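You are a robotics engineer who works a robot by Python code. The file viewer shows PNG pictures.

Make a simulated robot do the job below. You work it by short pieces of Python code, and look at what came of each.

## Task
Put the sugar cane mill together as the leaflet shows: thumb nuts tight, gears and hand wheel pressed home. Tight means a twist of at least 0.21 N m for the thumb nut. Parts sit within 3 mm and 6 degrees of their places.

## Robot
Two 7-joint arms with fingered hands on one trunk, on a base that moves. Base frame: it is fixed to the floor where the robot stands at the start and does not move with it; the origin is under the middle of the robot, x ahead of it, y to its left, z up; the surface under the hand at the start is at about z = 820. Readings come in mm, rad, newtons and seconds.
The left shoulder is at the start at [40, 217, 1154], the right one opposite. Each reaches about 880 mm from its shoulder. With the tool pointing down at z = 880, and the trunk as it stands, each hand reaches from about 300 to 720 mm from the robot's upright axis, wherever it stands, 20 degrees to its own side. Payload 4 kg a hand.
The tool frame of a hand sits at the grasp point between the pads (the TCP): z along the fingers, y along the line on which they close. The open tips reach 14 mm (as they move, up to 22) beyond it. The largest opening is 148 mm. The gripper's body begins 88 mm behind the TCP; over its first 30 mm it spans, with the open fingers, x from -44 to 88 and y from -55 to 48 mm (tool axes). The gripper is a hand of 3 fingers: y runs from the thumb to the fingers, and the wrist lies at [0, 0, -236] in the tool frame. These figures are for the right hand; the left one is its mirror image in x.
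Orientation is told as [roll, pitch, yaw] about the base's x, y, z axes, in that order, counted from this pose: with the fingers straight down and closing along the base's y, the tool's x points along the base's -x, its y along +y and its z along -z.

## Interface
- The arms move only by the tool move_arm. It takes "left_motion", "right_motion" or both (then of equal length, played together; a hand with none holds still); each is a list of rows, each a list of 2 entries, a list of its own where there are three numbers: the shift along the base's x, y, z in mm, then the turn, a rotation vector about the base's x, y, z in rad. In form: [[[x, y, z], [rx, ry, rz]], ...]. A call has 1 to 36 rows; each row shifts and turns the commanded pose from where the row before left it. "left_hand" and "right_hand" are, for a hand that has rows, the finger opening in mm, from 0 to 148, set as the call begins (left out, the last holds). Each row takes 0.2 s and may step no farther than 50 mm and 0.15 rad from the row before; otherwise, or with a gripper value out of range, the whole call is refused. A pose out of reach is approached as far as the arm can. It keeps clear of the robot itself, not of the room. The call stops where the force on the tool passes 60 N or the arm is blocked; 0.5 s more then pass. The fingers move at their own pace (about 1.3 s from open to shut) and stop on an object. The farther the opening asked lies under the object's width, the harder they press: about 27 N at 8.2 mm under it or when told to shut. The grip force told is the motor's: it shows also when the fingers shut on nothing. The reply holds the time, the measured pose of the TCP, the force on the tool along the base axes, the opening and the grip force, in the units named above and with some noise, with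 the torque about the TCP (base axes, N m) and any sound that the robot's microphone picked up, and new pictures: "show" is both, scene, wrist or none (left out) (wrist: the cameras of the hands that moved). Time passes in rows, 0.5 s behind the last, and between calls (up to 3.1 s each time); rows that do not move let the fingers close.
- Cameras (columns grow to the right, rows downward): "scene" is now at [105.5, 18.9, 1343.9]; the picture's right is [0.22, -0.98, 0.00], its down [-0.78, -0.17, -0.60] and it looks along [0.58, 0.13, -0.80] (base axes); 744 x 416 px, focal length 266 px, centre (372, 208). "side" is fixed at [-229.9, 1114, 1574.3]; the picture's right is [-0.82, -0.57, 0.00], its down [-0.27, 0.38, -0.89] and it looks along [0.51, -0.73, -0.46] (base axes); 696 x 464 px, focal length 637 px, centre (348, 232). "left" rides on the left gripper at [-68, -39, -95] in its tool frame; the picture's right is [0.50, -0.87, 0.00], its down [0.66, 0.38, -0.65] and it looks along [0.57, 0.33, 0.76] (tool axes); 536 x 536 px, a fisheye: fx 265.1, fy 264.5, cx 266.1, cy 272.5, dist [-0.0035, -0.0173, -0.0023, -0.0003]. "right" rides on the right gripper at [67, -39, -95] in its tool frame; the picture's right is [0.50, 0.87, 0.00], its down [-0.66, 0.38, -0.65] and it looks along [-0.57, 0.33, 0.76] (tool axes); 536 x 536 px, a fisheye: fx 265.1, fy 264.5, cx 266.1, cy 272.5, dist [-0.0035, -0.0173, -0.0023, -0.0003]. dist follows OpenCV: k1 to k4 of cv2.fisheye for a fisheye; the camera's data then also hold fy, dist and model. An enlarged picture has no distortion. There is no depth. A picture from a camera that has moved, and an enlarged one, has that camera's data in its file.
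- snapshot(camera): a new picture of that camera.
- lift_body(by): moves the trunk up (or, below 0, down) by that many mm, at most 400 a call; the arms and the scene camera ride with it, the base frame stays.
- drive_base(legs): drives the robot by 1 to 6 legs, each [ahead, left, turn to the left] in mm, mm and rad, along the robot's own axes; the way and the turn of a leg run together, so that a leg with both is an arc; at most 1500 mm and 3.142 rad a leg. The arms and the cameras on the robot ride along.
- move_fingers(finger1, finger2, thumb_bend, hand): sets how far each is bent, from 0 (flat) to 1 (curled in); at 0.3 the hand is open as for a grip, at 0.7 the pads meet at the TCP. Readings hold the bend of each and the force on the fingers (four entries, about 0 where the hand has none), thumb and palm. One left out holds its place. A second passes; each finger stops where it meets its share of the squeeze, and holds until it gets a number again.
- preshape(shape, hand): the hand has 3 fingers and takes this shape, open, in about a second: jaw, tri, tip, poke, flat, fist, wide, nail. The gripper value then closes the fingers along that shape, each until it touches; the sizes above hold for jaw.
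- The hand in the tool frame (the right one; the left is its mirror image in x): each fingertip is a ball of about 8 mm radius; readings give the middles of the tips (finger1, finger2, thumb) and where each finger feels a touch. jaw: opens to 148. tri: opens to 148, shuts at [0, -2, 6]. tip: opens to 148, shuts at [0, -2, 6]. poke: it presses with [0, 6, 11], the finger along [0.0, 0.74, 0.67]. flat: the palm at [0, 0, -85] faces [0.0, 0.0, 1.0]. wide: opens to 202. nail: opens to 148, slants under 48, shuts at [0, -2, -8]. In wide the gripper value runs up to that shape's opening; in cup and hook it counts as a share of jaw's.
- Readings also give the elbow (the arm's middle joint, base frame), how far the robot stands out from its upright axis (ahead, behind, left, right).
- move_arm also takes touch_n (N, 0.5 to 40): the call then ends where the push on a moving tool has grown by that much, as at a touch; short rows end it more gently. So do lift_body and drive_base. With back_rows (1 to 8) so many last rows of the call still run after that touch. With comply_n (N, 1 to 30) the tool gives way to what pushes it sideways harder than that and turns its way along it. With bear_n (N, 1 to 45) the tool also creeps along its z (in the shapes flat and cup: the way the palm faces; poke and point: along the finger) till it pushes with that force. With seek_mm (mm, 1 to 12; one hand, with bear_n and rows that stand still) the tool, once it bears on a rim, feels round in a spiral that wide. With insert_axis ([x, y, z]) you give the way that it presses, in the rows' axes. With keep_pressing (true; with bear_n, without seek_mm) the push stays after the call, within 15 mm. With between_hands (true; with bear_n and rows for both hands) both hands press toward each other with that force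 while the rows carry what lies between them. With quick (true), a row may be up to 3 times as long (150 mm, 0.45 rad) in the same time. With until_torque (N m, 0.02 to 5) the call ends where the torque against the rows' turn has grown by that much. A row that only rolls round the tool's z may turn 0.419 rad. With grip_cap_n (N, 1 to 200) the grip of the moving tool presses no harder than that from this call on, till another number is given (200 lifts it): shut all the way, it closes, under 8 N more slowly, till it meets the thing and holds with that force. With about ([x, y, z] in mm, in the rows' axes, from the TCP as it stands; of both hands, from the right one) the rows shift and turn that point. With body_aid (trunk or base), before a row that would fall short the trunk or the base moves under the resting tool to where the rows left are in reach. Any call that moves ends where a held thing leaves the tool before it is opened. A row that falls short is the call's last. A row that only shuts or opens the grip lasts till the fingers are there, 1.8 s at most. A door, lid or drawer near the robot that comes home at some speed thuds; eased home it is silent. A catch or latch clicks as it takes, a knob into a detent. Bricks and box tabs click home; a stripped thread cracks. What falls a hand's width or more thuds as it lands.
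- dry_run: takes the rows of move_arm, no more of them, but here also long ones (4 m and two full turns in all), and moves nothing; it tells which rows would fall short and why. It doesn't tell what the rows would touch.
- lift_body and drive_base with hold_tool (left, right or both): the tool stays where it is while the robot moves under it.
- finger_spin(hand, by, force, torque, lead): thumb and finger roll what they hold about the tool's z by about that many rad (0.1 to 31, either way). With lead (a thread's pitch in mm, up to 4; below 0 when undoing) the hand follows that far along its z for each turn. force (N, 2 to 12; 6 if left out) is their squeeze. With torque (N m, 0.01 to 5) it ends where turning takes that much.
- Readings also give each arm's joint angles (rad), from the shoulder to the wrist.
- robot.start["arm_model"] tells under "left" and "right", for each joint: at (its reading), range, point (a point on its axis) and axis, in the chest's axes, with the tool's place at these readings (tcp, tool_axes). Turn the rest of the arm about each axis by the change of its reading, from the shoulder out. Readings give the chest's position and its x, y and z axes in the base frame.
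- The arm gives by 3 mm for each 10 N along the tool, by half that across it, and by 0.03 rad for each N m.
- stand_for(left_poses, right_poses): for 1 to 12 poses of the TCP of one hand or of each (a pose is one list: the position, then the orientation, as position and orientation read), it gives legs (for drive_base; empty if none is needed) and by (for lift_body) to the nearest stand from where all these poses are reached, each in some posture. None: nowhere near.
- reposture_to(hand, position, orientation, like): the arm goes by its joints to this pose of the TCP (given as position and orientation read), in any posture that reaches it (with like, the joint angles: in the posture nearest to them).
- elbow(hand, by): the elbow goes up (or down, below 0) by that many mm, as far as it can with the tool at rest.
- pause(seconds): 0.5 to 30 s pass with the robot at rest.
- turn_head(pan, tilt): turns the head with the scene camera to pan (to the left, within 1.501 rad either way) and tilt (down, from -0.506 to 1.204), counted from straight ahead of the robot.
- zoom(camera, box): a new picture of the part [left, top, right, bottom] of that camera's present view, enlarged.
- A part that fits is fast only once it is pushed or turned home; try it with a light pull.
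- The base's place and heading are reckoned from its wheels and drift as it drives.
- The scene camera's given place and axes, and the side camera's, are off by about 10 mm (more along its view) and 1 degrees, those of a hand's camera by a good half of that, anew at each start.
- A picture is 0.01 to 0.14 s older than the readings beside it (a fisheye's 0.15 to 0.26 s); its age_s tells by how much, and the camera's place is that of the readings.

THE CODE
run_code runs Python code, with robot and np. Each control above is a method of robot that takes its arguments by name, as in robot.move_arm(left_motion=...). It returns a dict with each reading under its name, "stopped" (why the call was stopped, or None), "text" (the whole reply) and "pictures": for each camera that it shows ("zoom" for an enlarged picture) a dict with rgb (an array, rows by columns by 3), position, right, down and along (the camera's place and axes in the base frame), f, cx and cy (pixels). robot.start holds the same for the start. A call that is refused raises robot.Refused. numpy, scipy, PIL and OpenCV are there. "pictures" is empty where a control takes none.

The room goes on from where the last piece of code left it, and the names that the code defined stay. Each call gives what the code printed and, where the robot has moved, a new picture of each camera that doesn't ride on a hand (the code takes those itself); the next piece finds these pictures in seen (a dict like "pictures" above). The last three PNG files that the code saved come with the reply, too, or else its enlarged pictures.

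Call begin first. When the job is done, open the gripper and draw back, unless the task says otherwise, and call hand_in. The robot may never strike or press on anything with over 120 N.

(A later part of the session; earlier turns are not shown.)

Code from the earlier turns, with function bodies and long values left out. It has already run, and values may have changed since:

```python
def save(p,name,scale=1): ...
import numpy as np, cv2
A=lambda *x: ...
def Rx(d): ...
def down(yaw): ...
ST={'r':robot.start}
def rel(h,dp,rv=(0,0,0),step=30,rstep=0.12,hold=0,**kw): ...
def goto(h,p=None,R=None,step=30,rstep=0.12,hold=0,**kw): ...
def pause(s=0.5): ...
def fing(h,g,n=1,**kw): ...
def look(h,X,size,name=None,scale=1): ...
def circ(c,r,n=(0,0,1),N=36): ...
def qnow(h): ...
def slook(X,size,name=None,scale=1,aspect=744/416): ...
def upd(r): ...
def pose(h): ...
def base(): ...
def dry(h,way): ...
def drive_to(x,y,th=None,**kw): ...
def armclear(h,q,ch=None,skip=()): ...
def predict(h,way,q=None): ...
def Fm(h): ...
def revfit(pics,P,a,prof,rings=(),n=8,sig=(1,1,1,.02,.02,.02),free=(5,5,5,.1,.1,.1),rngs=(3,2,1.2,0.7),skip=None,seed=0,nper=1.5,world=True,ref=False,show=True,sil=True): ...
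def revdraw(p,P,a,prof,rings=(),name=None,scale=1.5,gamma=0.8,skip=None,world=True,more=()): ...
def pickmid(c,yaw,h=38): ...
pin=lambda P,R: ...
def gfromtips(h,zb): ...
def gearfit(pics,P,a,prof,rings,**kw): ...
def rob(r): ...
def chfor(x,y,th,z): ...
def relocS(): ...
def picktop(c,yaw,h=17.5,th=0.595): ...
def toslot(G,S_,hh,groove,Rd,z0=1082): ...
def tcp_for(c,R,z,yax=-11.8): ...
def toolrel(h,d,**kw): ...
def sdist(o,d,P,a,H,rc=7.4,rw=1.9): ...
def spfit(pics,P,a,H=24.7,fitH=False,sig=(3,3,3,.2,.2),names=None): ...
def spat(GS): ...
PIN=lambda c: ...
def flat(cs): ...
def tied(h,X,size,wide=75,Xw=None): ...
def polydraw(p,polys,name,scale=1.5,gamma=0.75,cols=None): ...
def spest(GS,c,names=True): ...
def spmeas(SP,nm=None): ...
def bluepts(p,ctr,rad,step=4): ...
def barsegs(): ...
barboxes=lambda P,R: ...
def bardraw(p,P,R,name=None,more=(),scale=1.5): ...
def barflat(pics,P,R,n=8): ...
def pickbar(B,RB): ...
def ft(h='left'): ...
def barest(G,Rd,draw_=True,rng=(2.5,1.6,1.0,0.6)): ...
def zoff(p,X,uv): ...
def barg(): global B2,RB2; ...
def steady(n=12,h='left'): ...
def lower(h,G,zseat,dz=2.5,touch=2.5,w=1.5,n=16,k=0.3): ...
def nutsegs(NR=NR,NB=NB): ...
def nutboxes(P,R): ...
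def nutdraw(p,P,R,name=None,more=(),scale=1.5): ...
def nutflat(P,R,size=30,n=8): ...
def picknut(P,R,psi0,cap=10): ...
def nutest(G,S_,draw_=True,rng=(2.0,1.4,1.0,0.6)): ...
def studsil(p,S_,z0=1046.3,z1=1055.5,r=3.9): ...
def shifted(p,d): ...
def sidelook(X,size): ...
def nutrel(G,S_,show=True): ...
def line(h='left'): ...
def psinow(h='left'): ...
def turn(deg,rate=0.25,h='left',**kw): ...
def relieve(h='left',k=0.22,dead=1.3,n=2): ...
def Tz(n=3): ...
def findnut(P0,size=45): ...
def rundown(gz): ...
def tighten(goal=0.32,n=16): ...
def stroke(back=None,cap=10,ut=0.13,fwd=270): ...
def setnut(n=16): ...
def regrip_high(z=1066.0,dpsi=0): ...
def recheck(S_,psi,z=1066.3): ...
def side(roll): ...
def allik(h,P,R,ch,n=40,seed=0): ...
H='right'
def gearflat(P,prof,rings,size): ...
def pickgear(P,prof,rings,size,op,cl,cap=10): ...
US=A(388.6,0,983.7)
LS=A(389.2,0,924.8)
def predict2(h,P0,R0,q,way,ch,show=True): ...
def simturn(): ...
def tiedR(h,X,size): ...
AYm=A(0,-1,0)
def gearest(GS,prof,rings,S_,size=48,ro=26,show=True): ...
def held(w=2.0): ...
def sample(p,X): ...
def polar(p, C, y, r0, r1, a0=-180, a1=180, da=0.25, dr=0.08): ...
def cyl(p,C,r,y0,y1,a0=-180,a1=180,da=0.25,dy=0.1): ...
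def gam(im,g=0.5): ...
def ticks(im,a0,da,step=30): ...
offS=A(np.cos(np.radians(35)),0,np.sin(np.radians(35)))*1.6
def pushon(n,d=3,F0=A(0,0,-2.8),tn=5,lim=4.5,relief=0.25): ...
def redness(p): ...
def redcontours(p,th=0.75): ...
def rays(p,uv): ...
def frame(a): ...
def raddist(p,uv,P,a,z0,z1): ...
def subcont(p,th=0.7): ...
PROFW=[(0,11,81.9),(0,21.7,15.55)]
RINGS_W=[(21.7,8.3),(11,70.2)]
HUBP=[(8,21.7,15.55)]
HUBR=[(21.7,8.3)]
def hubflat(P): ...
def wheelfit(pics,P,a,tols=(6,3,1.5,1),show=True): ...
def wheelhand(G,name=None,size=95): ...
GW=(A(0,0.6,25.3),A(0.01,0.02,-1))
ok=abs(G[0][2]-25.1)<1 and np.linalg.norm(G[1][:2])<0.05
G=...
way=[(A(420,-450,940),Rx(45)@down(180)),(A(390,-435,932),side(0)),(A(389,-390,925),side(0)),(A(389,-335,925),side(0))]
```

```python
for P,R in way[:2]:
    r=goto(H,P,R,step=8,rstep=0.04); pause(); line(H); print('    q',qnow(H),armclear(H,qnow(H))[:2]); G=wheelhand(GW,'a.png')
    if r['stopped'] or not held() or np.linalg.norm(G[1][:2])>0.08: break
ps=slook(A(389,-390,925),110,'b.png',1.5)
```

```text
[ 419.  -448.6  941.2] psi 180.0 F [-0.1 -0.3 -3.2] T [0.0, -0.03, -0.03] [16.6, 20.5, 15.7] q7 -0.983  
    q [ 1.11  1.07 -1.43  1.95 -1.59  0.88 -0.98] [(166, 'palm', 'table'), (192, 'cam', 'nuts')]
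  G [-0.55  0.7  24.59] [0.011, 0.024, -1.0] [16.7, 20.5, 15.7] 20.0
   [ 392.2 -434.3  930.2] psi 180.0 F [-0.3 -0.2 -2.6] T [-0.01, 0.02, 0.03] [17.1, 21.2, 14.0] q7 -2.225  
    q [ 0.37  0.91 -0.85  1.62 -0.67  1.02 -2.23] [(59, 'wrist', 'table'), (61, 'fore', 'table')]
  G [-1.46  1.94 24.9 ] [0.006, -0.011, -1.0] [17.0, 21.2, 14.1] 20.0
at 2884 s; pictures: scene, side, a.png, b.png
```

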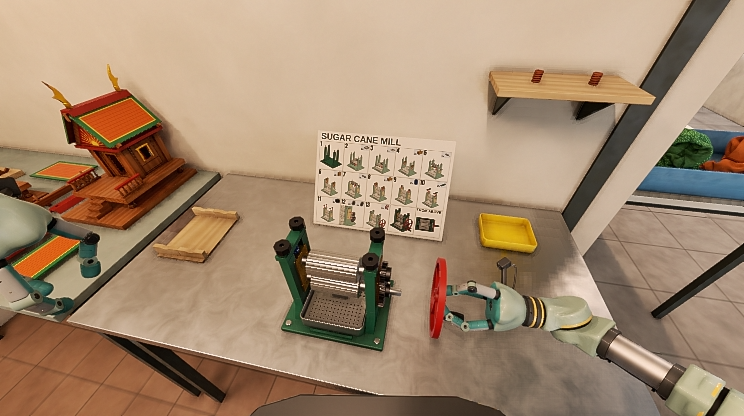

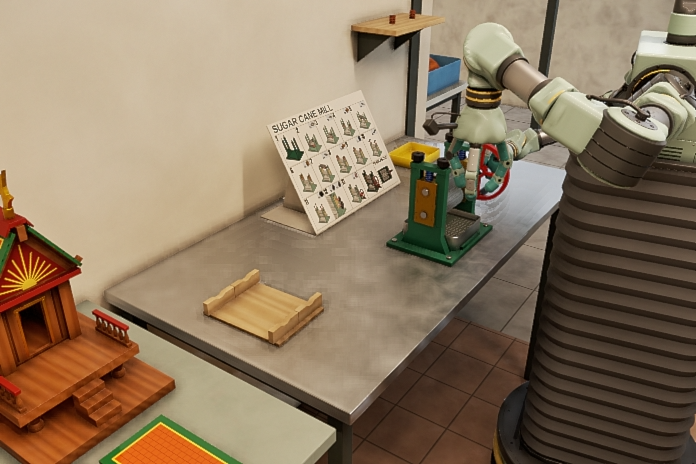

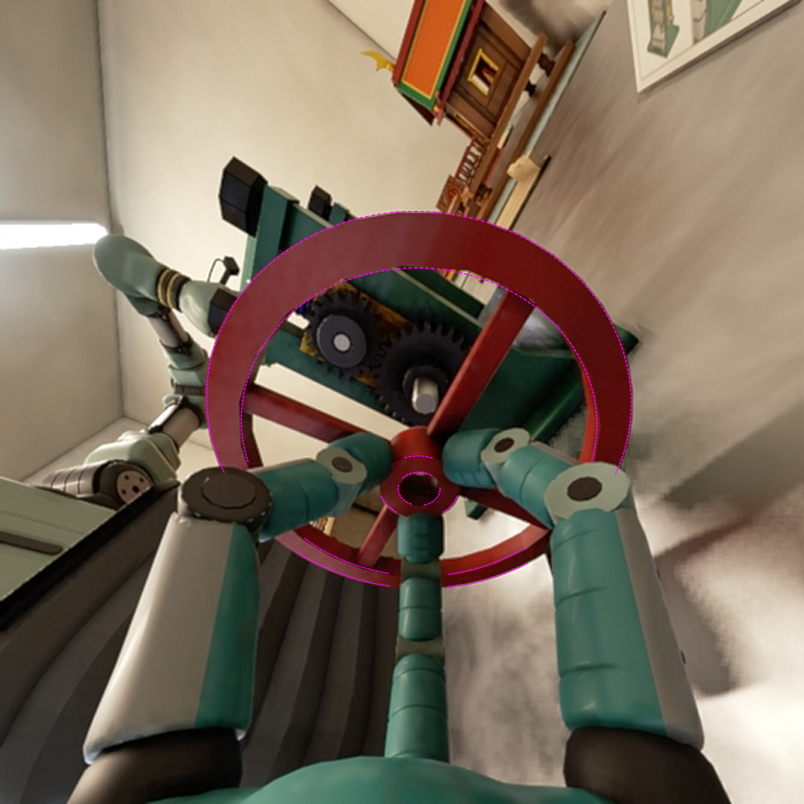

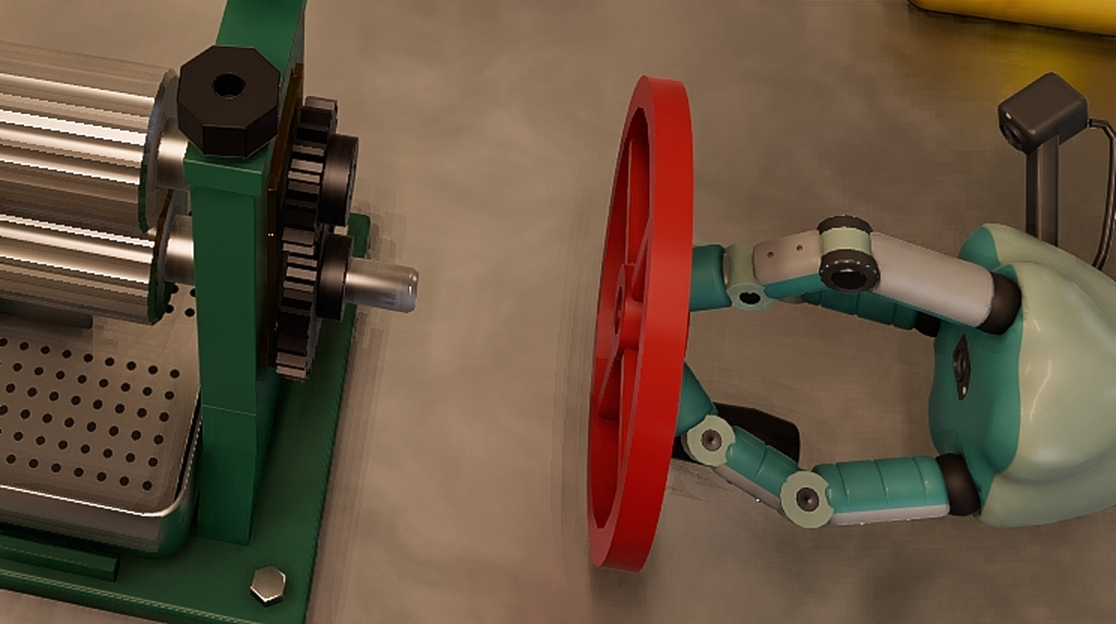

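```python
GW=(A(-0.7,1.3,24.9),A(0.008,0.0,-1))
r=goto(H,A(389.7,-385,926),side(0),step=6,touch_n=4); pause(); line(H)
def wheelest(G,show=True):
    pause(); Pt,Rt=pose(H); P0,a0=Pt+Rt@G[0],Rt@G[1]
    pb=tiedR(H,P0+a0*8,95); psb=tiedR('scene',P0+A(0,8,0),105)
    Pw,aw=wheelfit([pb,psb],P0+pb['shift'],a0)
    Ps1,as1=wheelfit([psb],P0+pb['shift'],a0)
    ph=tiedR(H,P0+A(0,-5,0),38)
    oh=revfit([ph],Pw,aw,HUBP,HUBR,nper=0.8,sig=(1.5,0.05,1.5,1e-4,1e-4,1e-4),free=(3,0.1,3,1e-3,1e-3,1e-3),rngs=(2,1.2,0.7,0.4),show=False)
    more=[circ(A(US[0],-315.5,US[2]),4.9,AYm),circ(A(LS[0],-339.5,LS[2]),6.6,AYm),circ(A(LS[0],-337.8,LS[2]),7.75,AYm),circ(A(LS[0],-314.5,LS[2]),7.75,AYm),circ(A(LS[0],-314.5,LS[2]),14.75,AYm)]
    if show:
        revdraw(ph,oh[0],aw,HUBP,HUBR,'a.png',more=more); revdraw(psb,Pw,aw,PROFW,RINGS_W,'b.png',more=more)
    # roll from the spokes
    im=polar(dict(pb,rgb=np.repeat(np.clip(redness(pb)*120,0,255)[...,None],3,2)),Pw,Pw[1]-4.5,45,64,dr=0.5)[...,0].mean(0)
    an=np.arange(-180,180,0.25); out=[]
    for c in (0,90):
        m=(np.abs(an-c)<14); w=(im[m]>0.5*(im[m].max()+im[m].min())); out.append(round(float(an[m][w].mean()-c),1))
    G2=(Rt.T@(oh[0]-ph['shift']-Pt),Rt.T@aw)
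    print('  hub',oh[0].round(2),'err',(oh[0]-LS)[[0,2]].round(2),'rim err',(Pw-LS)[[0,2]].round(2),'roll',out,'G',G2[0].round(2),G2[1].round(3).tolist())
    return oh[0],aw,G2,Pw,out
o=wheelest(GW)
```

```text
[ 389.1 -383.8  926.8] psi 180.0 F [-0.1 -0.1 -3.3] T [-0.05, -0.01, 0.01] [17.1, 21.7, 14.1] q7 -2.154  
  edgefit d [-0.34 -3.36  0.  ] [-0.    0.02  0.03] n 100 of 172 inl 73 med 0.36
  edgefit d [-1.86 -0.43  0.  ] [-0.03 -0.   -0.38] n 191 of 195 inl 167 med 0.27
  wheel [ 388.04 -354.95  925.63] [-0.002, -1.0, -0.003] n 879 med 0.28
  wheel [ 389.63 -356.14  928.1 ] [0.006, -1.0, 0.01] n 34 med 0.31
  edgefit d [-0.35 -3.09  0.  ] [0.   0.01 0.02] n 100 of 172 inl 72 med 0.36
  hub [ 387.39 -355.    925.71] err [-1.81  0.91] rim err [-1.16  0.83] roll [-1.1, -2.2] G [-2.02  1.08 25.71] [0.002, 0.003, -1.0]
at 2889 s; pictures: scene, side, a.png, b.png
```

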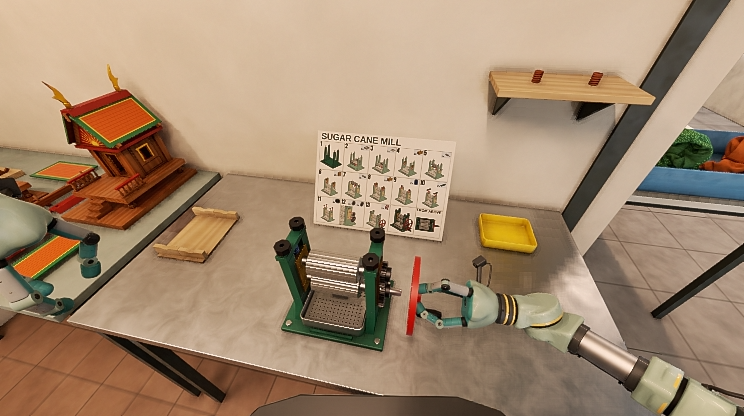

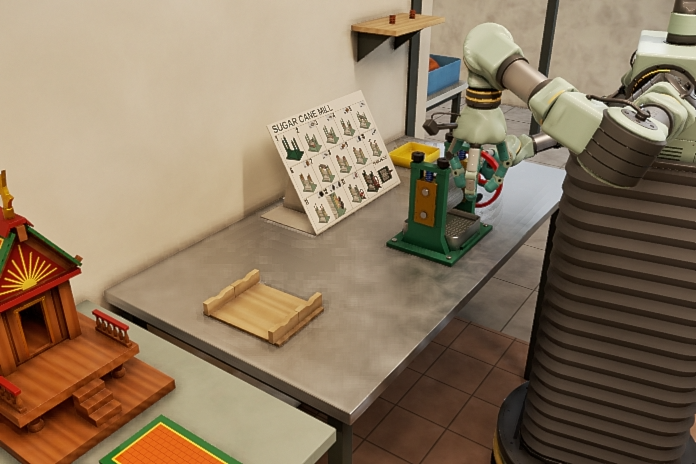

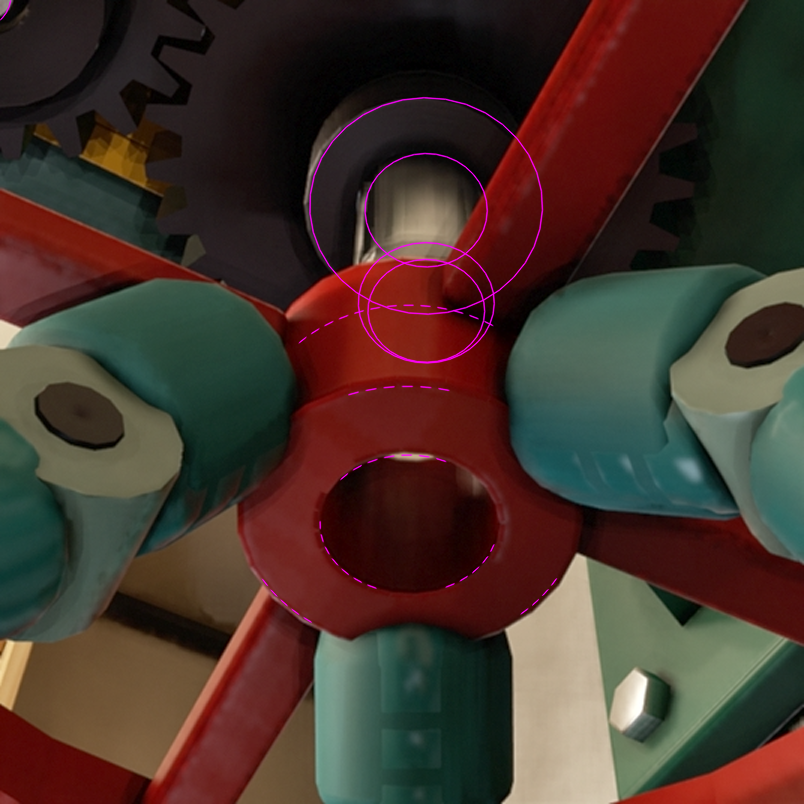

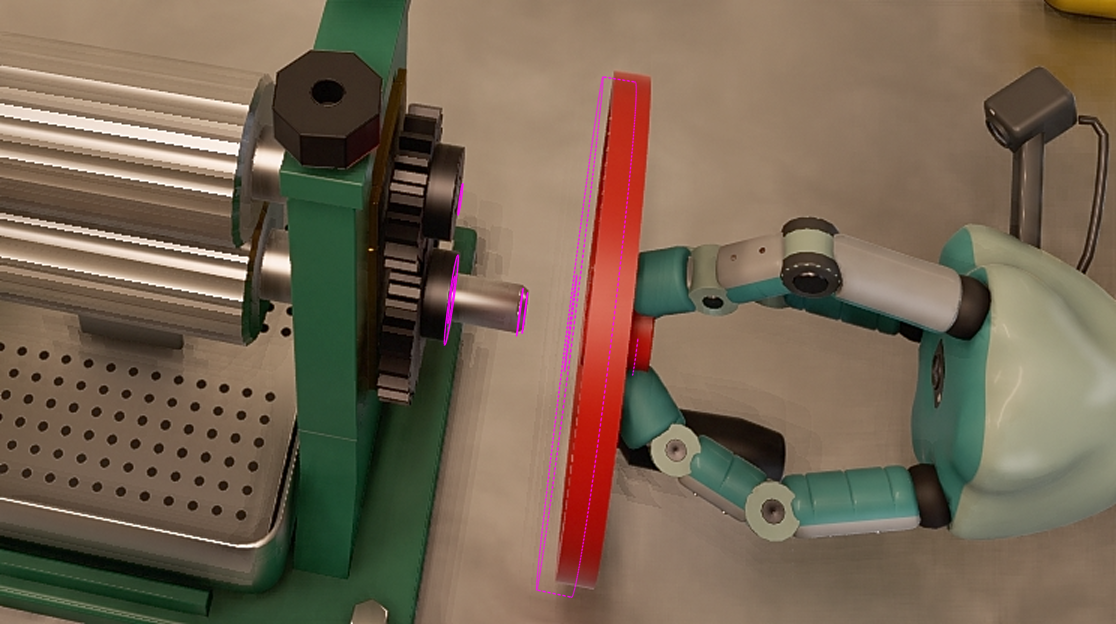

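```python
FIXY=dict(nper=0.8,sig=(1.5,0.02,1.5,1e-4,1e-4,1e-4),free=(4,0.05,4,1e-3,1e-3,1e-3),rngs=(2.5,1.5,0.8,0.4),show=False)
def wheelrel(G,show=True,dy=0):
    pause(); Pt,Rt=pose(H); P0,a0=Pt+Rt@G[0],Rt@G[1]
    ph=look(H,P0+A(8,0,12),50)
    oh=revfit([ph],P0,a0,HUBP,HUBR,**FIXY)
    og=revfit([ph],A(LS[0],-295.8+dy,LS[2]),AYm,[(10,18.5,14.75),(18.5,26,7.75)],[(18.5,8.2)],**FIXY)
    os_=revfit([ph],A(US[0],-295.8+dy,US[2]),AYm,[(10,18.6,14.9)],[(18.6,6.3),(19.7,4.9)],**FIXY)
    print('  hub',oh[0].round(2),'gear',og[0].round(2),'small',os_[0].round(2),'err',(oh[0]-og[0])[[0,2]].round(2),'err2',(oh[0]-os_[0]+US-LS)[[0,2]].round(2),'G',(Rt.T@(oh[0]-Pt)).round(2))
    if show:
        g=og[0]; s=os_[0]
        more=[circ(g+AYm*z,r,AYm) for z,r in ((18.5,14.75),(18.5,7.75),(43.7,6.6))]+[circ(s+AYm*z,r,AYm) for z,r in ((18.6,14.9),(19.7,4.9))]
        revdraw(ph,oh[0],a0,HUBP,HUBR,'a.png',more=more)
    ps=tiedR('scene',P0+A(0,8,0),100)
    ow=revfit([ps],P0+offS,a0,[(0,11.05,82)],[],sig=(1.5,1.5,1.5,0.01,0.01,0.01),free=(3,4,3,0.03,0.03,0.03),rngs=(4,2,1.2,0.7),show=False)
    og2=revfit([ps],A(LS[0],-295.8,LS[2])+offS,AYm,[(10,18.5,14.75),(18.5,42,7.75)],[],sig=(1,1,1,1e-4,1e-4,1e-4),free=(3,3,3,1e-3,1e-3,1e-3),rngs=(2,1.2,0.7,0.4),show=False)
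    v=ow[0]-np.array(ps['position']); v[1]=0; v/=np.linalg.norm(v); u=A(-v[2],0,v[0])
    print('  scene wheel',ow[0].round(2),ow[1].round(3).tolist(),'gear',og2[0].round(2),'lateral err',round((ow[0]-og2[0])@u,2),'along',u.round(2))
    if show: revdraw(ps,ow[0],ow[1],PROFW,RINGS_W,'b.png',more=[circ(og2[0]+AYm*z,r,AYm) for z,r in ((18.5,14.75),(42,7.75))])
    return oh[0],og[0],os_[0],ow
o=wheelrel(GW)
```

```text
hub [ 387.46 -358.86  925.84] gear [ 387.28 -295.82  924.95] small [ 387.21 -295.76  983.58] err [0.18 0.9 ] err2 [-0.35  1.16] G [-1.67  0.93 24.91]
  edgefit d [-1.87 -0.43  0.  ] [-0.04 -0.   -0.39] n 191 of 195 inl 166 med 0.27
  scene wheel [ 383.92 -359.71  934.51] [0.006, -1.0, 0.008] gear [ 390.13 -296.33  925.28] lateral err -0.42 along [0.85 0.   0.53]
at 2889 s; pictures: scene, side, a.png, b.png
```

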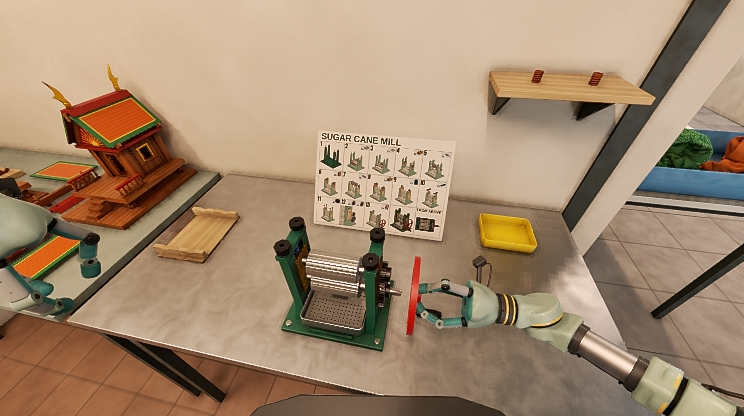

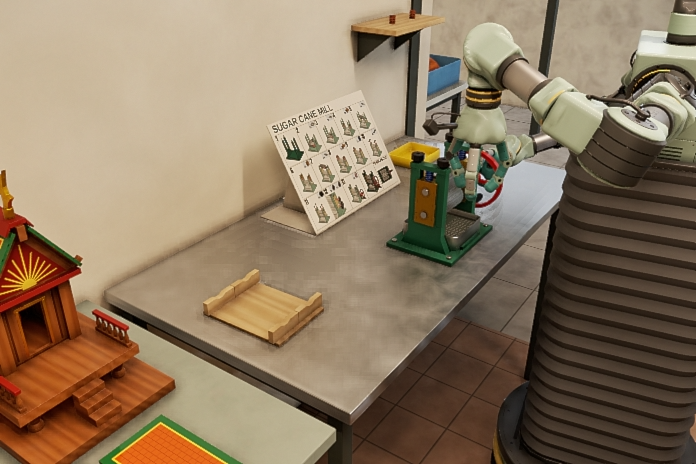

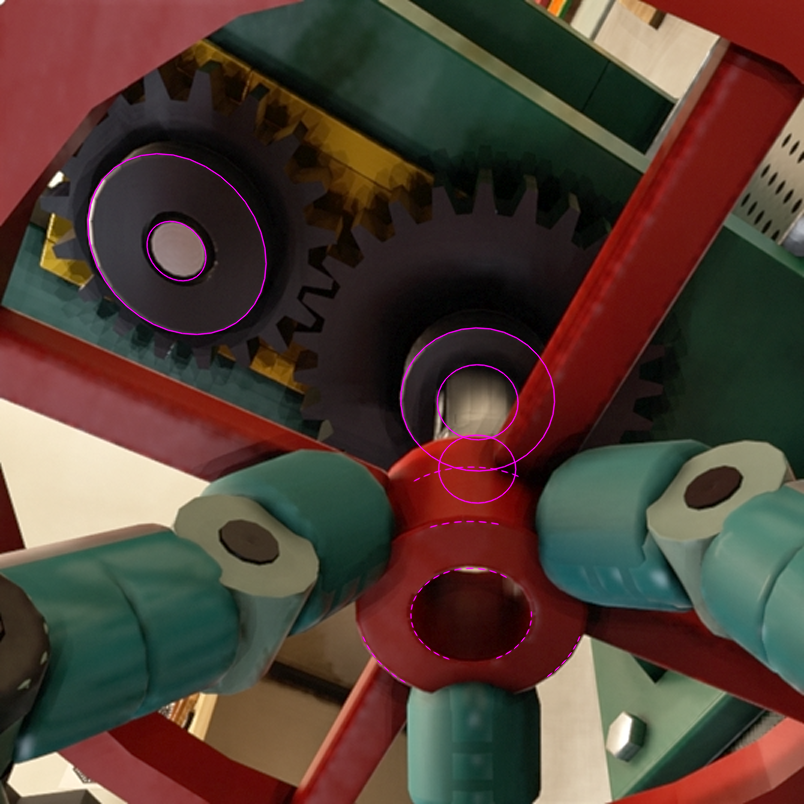

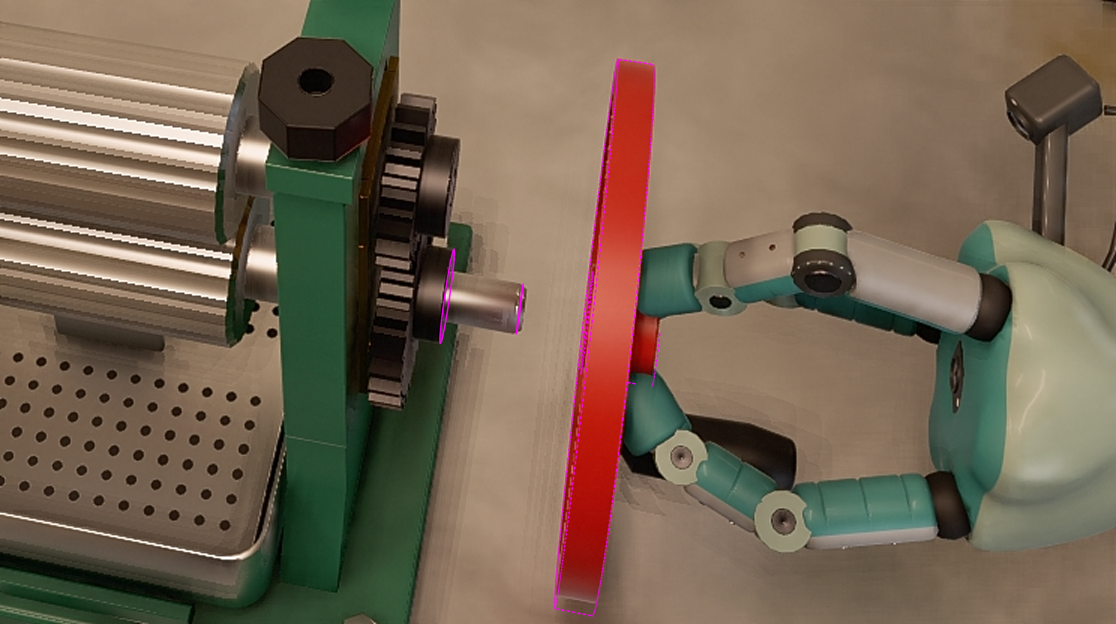

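```python
GW=(A(-1.6,0.95,24.9),A(0.003,0.0,-1))
r=rel(H,(0,15,-0.9),rv=(0,0.028,0),step=3,touch_n=3); pause(); line(H)
o=wheelrel(GW)
for i in range(3):
    e=(o[0]-0.5*(o[1]+o[2]-US+LS))[[0,2]]
    if np.linalg.norm(e)<0.8: break
    r=rel(H,(-e[0]*0.7,0,-e[1]*0.7),step=1,touch_n=3); pause(); line(H)
    o=wheelrel(GW)
```

```text
[ 390.1 -370.6  926.8] psi 180.0 F [ 0.2  0.2 -2.9] T [-0.03, 0.02, 0.04] [17.1, 21.6, 13.5] q7 -2.108  
  hub [ 388.13 -345.69  924.64] gear [ 387.73 -295.81  924.12] small [ 387.8  -295.85  982.92] err [0.4  0.52] err2 [-0.27  0.62] G [-2.09  2.4  24.87]
  edgefit d [-1.9  -0.47  0.  ] [-0.01  0.   -0.4 ] n 190 of 195 inl 168 med 0.26
  scene wheel [ 371.35 -346.31  949.22] [0.009, -1.0, 0.002] gear [ 390.98 -296.23  924.18] lateral err -3.65 along [0.85 0.   0.52]
at 2892 s; pictures: scene, side, a.png, b.png
```

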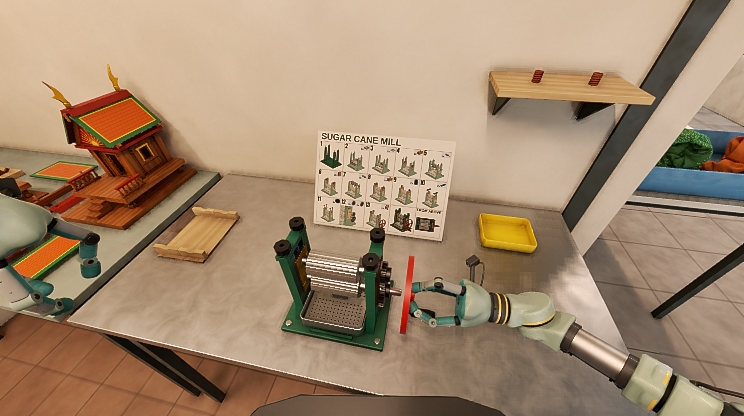

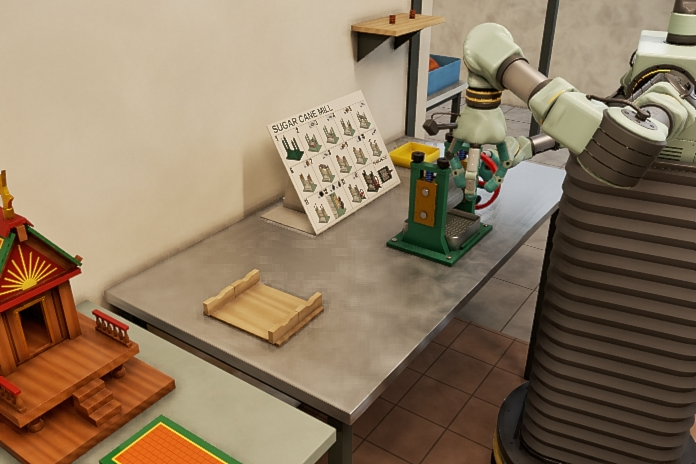

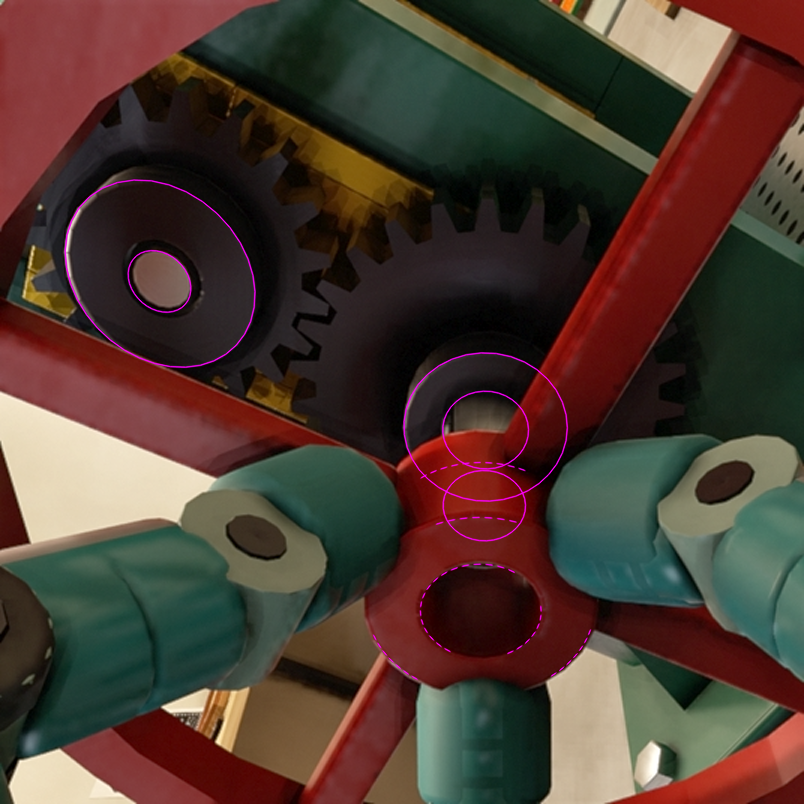

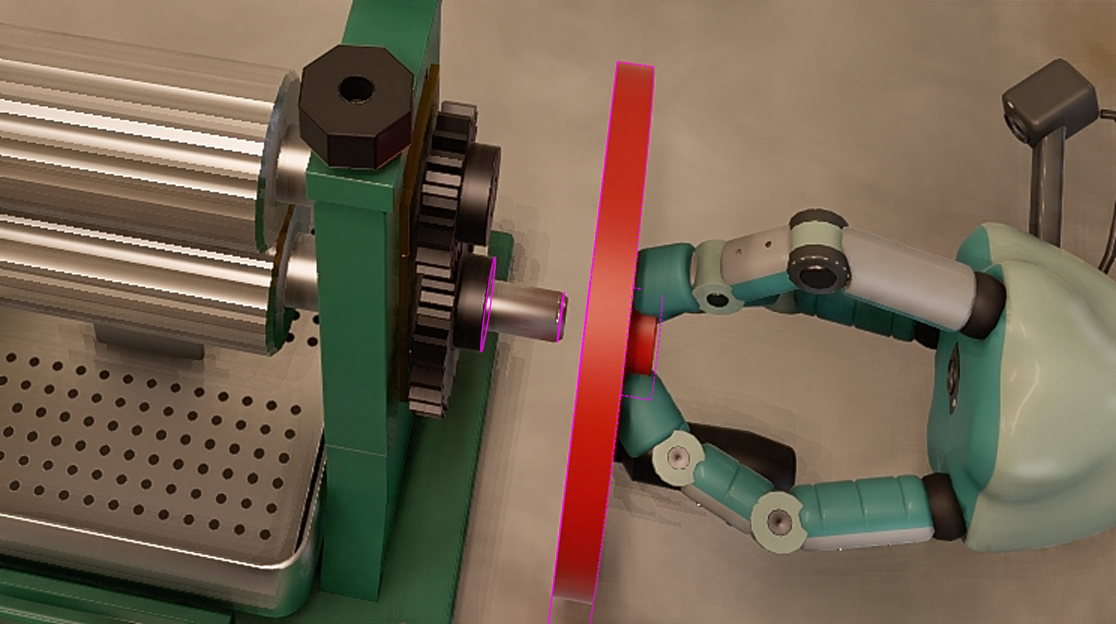

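```python
pushon(7,d=3,F0=A(0,0,-3.2),tn=4,lim=3.5)
G=wheelhand(GW,'a.png'); ps=slook(A(389,-340,930),100,'b.png',1.5)
```

```text
[ 391.2 -367.6  926.6] psi 180.0 F [ 0.3  0.2 -3.3] T [-0.05, 0.02, 0.01] [16.7, 21.6, 13.3] q7 -2.107  
   [ 388.7 -366.1  926.1] psi 180.0 F [-0.1  0.1 -3.2] T [-0.02, 0.0, 0.04] [16.7, 21.6, 13.5] q7 -2.101  
   [ 390.2 -362.6  925.5] psi 180.0 F [-0.3 -0.3 -1.8] T [-0.01, -0.02, 0.0] [16.2, 21.6, 13.9] q7 -2.096  
   [ 390.1 -358.7  928.1] psi 180.0 F [-0.1 -0.6 -4.1] T [-0.07, -0.03, 0.0] [17.8, 22.1, 12.2] q7 -2.084  
   [ 389.6 -355.7  926.7] psi 180.0 F [-0.3  0.4 -2.8] T [-0.04, -0.05, 0.0] [17.2, 21.7, 12.9] q7 -2.082  
   [ 389.4 -352.4  926.2] psi 180.0 F [ 0.6 -0.4 -3.6] T [-0.05, -0.06, 0.0] [17.4, 22.4, 13.2] q7 -2.077  
   [ 388.6 -351.6  926.9] psi 180.0 F [ 0.1 -0.3 -3.9] T [-0.05, 0.02, 0.02] [17.4, 22.7, 12.6] q7 -2.07  
  G [-1.27  2.35 25.18] [0.003, -0.012, -1.0] [17.3, 22.3, 12.6] 20.2
at 2907 s; pictures: scene, side, a.png, b.png
```

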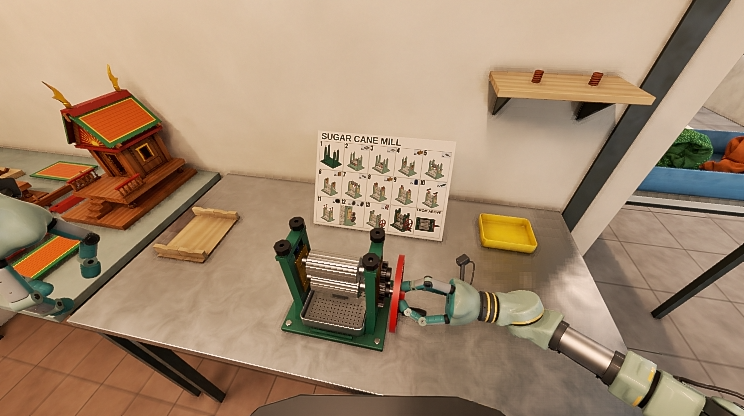

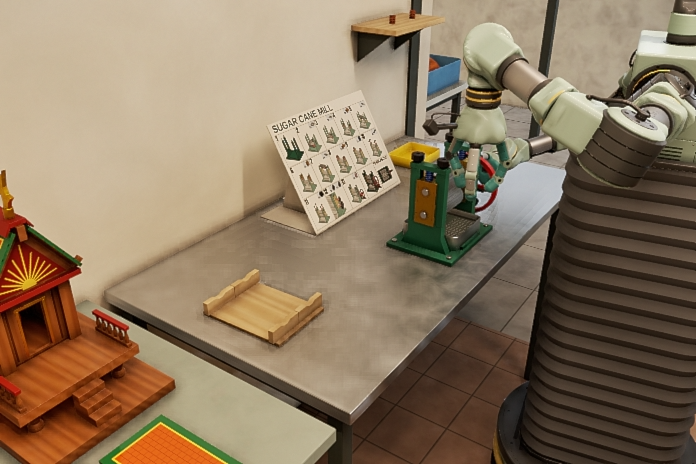

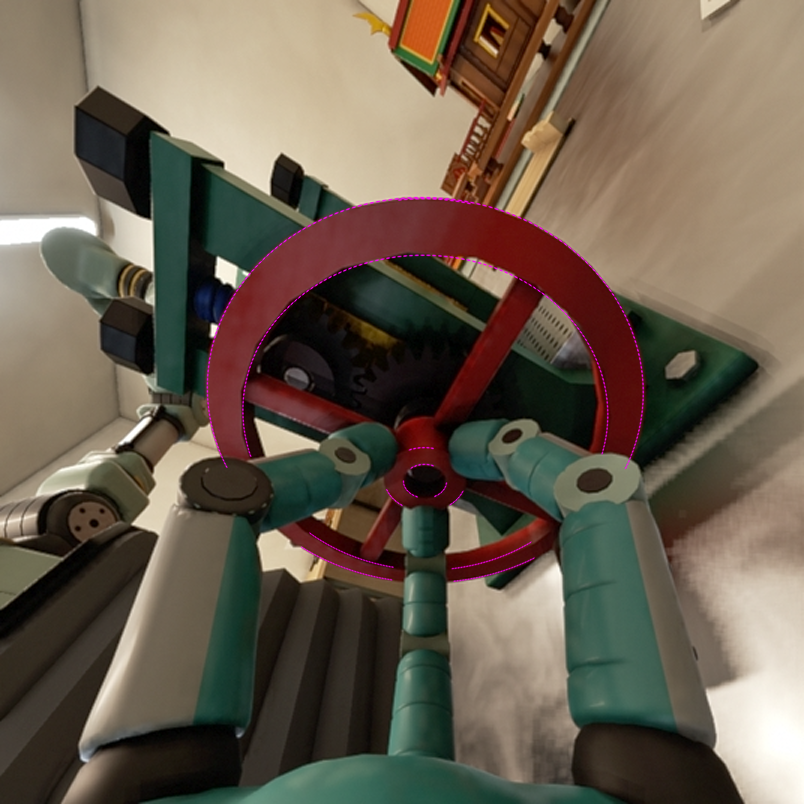

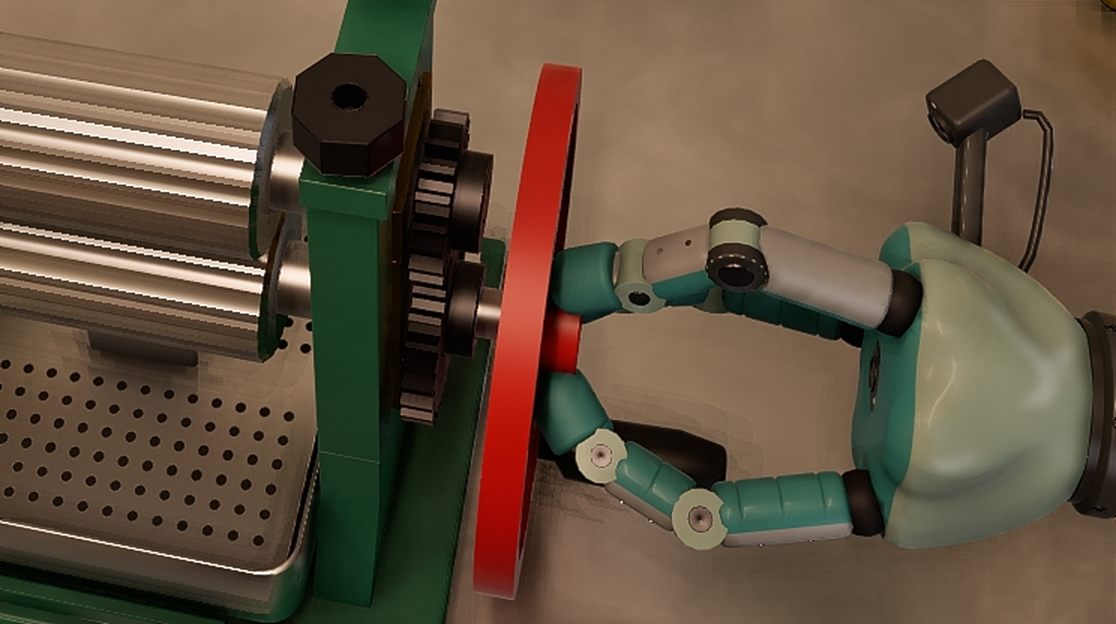

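```python
def wheelroll(G):
    pause(); Pt,Rt=pose(H); P0,a0=Pt+Rt@G[0],Rt@G[1]
    pb=look(H,P0+a0*8,95); Pw,aw=wheelfit([pb],P0,a0)
    im=polar(dict(pb,rgb=np.repeat(np.clip(redness(pb)*120,0,255)[...,None],3,2)),Pw,Pw[1]-5,45,64,dr=0.5)[...,0].mean(0)
    an=np.arange(-180,180,0.25); out=[]
    for c in (0,90):
        m=(np.abs(an-c)<14); w=(im[m]>0.5*(im[m].max()+im[m].min())); out.append(round(float(an[m][w].mean()-c),1))
    print('  roll',out); return out
wheelroll(GW)
pushon(8,d=2.5,F0=A(0,0,-3.2),tn=7,lim=7)
G=wheelhand(GW); wheelroll(GW); ph=look(H,A(389,-335,925),40,'a.png',1.5); ps=slook(A(389,-330,930),70,'b.png',1.5)
```

```text
wheel [ 387.26 -326.37  924.71] [0.001, -1.0, 0.008] n 918 med 0.28
  roll [2.4, -1.1]
   [ 388.5 -347.7  927.5] psi 180.0 F [ 0.2 -0.1 -3.8] T [-0.04, 0.02, 0.03] [17.5, 22.4, 12.6] q7 -2.066  
   [ 389.2 -346.2  927.1] psi 180.0 F [-0.2 -0.6 -3.2] T [-0.02, 0.0, -0.01] [17.4, 22.6, 12.7] q7 -2.063  
   [ 388.9 -342.1  925.4] psi 180.0 F [ 0.3  0.  -2.3] T [-0.04, -0.01, -0.01] [16.6, 22.6, 13.7] q7 -2.061  
   >> heard: snap
   [ 389.3 -341.9  925.9] psi 180.0 F [-0.8 -3.2 -2.6] T [0.02, -0.01, -0.01] [16.5, 22.7, 14.5] q7 -2.058  
heard snap
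  G [-0.98  2.06 24.79] [-0.0, 0.0, -1.0] [16.5, 22.8, 14.6] 19.8
  wheel [ 388.31 -317.02  923.94] [-0.005, -1.0, -0.004] n 884 med 0.26
  roll [1.6, -1.8]
at 2916 s; pictures: scene, side, a.png, b.png
```

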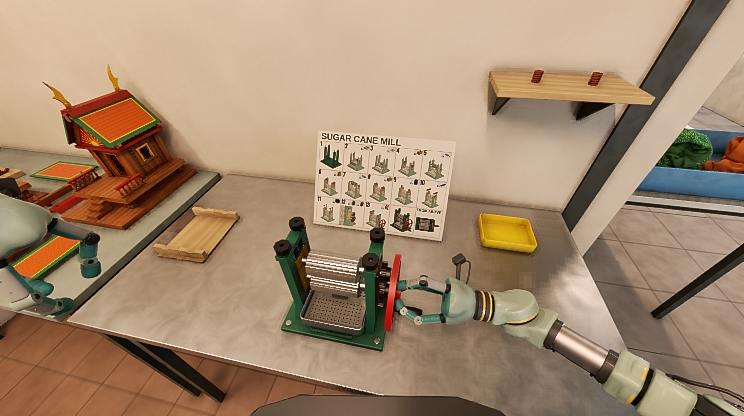

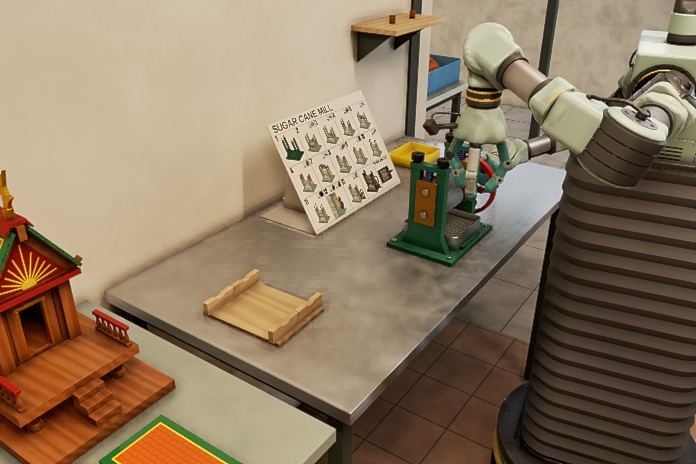

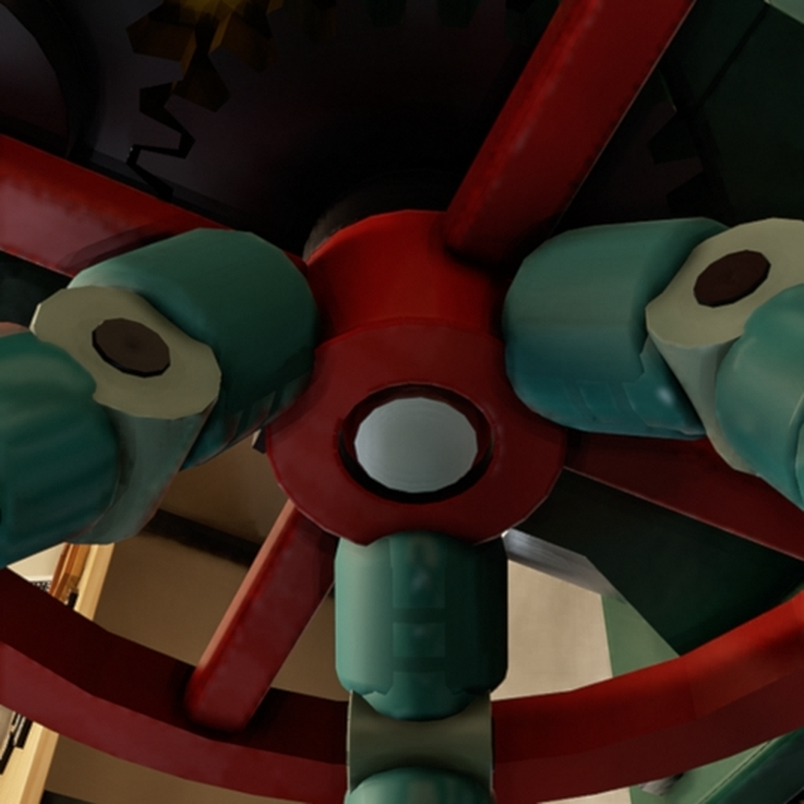

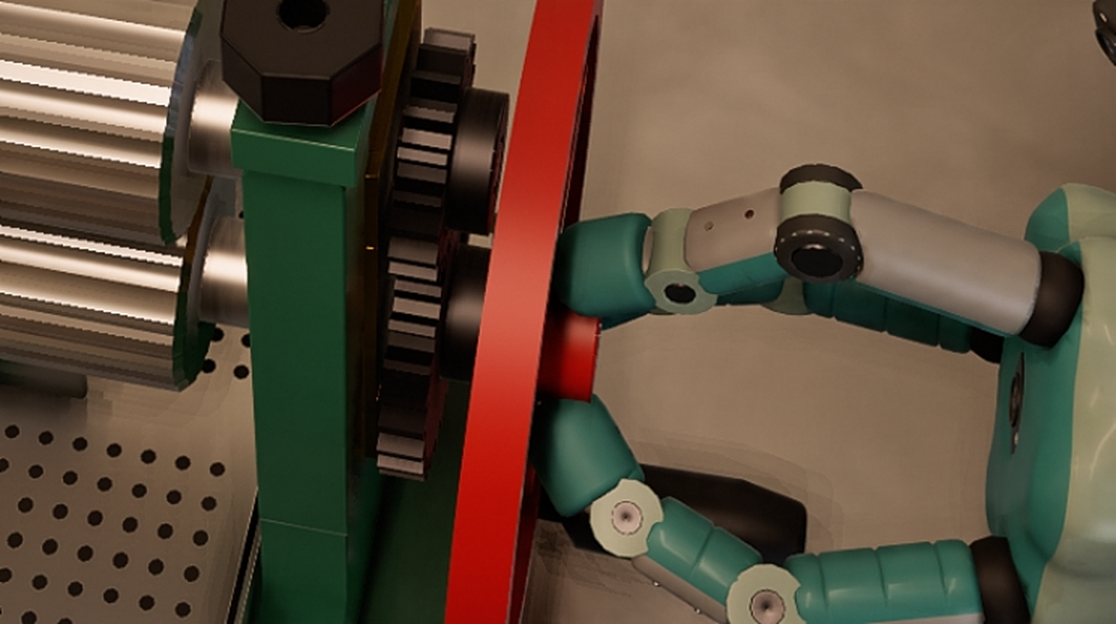

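```python
for i in range(8):
    r=rel(H,(0,-1.0,0),step=0.5,touch_n=6); pause(); line(H)
    if Fm(H)[1]>3.5: break
wheelroll(GW)
rel(H,(0,2,0),step=0.5,touch_n=8); pause(); line(H)
fing(H,50); pause(); line(H)
r=rel(H,(0,-110,0),step=5,touch_n=3); pause(); line(H)
r=rel(H,(0,-20,50),step=10,touch_n=4); pause(); line(H)
pa=tiedR(H,A(389,-320,930),115); 
Pw,aw=wheelfit([pa],A(389,-317,925),AYm); revdraw(pa,Pw,aw,PROFW,RINGS_W,'a.png')
ps=tiedR('scene',A(389,-270,940),130); save(ps,'b.png',1.5)
```

```text
[ 389.8 -341.4  927.9] psi 180.0 F [-0.3 -1.6 -3.2] T [-0.03, -0.02, -0.02] [16.9, 22.8, 13.4] q7 -2.058  
   [ 389.2 -341.2  927.6] psi 180.0 F [-0.1  0.1 -5.7] T [-0.03, -0.02, -0.01] [17.6, 22.9, 11.3] q7 -2.054  
   [ 389.1 -341.4  927.6] psi 180.0 F [ 0.8  3.1 -5.4] T [-0.04, -0.03, 0.0] [17.6, 22.4, 11.3] q7 -2.056  
   [ 389.  -341.5  927.4] psi 180.0 F [ 1.4  2.9 -3.8] T [0.01, 0.0, -0.02] [16.9, 21.7, 11.3] q7 -2.059  
   [ 389.  -343.8  928.5] psi 180.0 F [ 0.   3.6 -6.1] T [0.01, -0.04, -0.01] [17.0, 22.8, 10.5] q7 -2.059  
  wheel [ 388.1  -318.63  924.89] [-0.004, -1.0, -0.005] n 895 med 0.28
  roll [1.8, -1.4]
   [ 389.  -343.6  928. ] psi 180.0 F [-0.2  0.6 -1.9] T [0.02, 0.02, 0.0] [16.5, 21.9, 12.1] q7 -2.059  
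   [ 389.4 -343.4  926.7] psi 180.0 F [-0.2 -1.3  1. ] T [0.07, 0.01, 0.0] [0.0, 0.0, 1.4] q7 -2.061  
   [ 391.7 -453.8  928.1] psi 180.0 F [ 0.3  0.  -0. ] T [0.0, 0.03, 0.02] [0.0, 0.1, 0.0] q7 -2.265  
   [ 390.5 -474.4  978.2] psi 180.0 F [ 0.2 -0.2  0.3] T [0.01, 0.03, -0.04] [0.1, 0.0, 0.0] q7 -2.176  
  edgefit d [ 0.67 -2.05 -0.  ] [ 0.    0.03 -0.12] n 154 of 199 inl 133 med 0.25
  wheel [ 388.4  -317.02  924.83] [0.007, -1.0, -0.012] n 1134 med 0.37
  edgefit d [-1.96 -0.57  0.  ] [-0.01  0.   -0.35] n 189 of 195 inl 170 med 0.28
at 2938 s; pictures: scene, side, a.png, b.png
```

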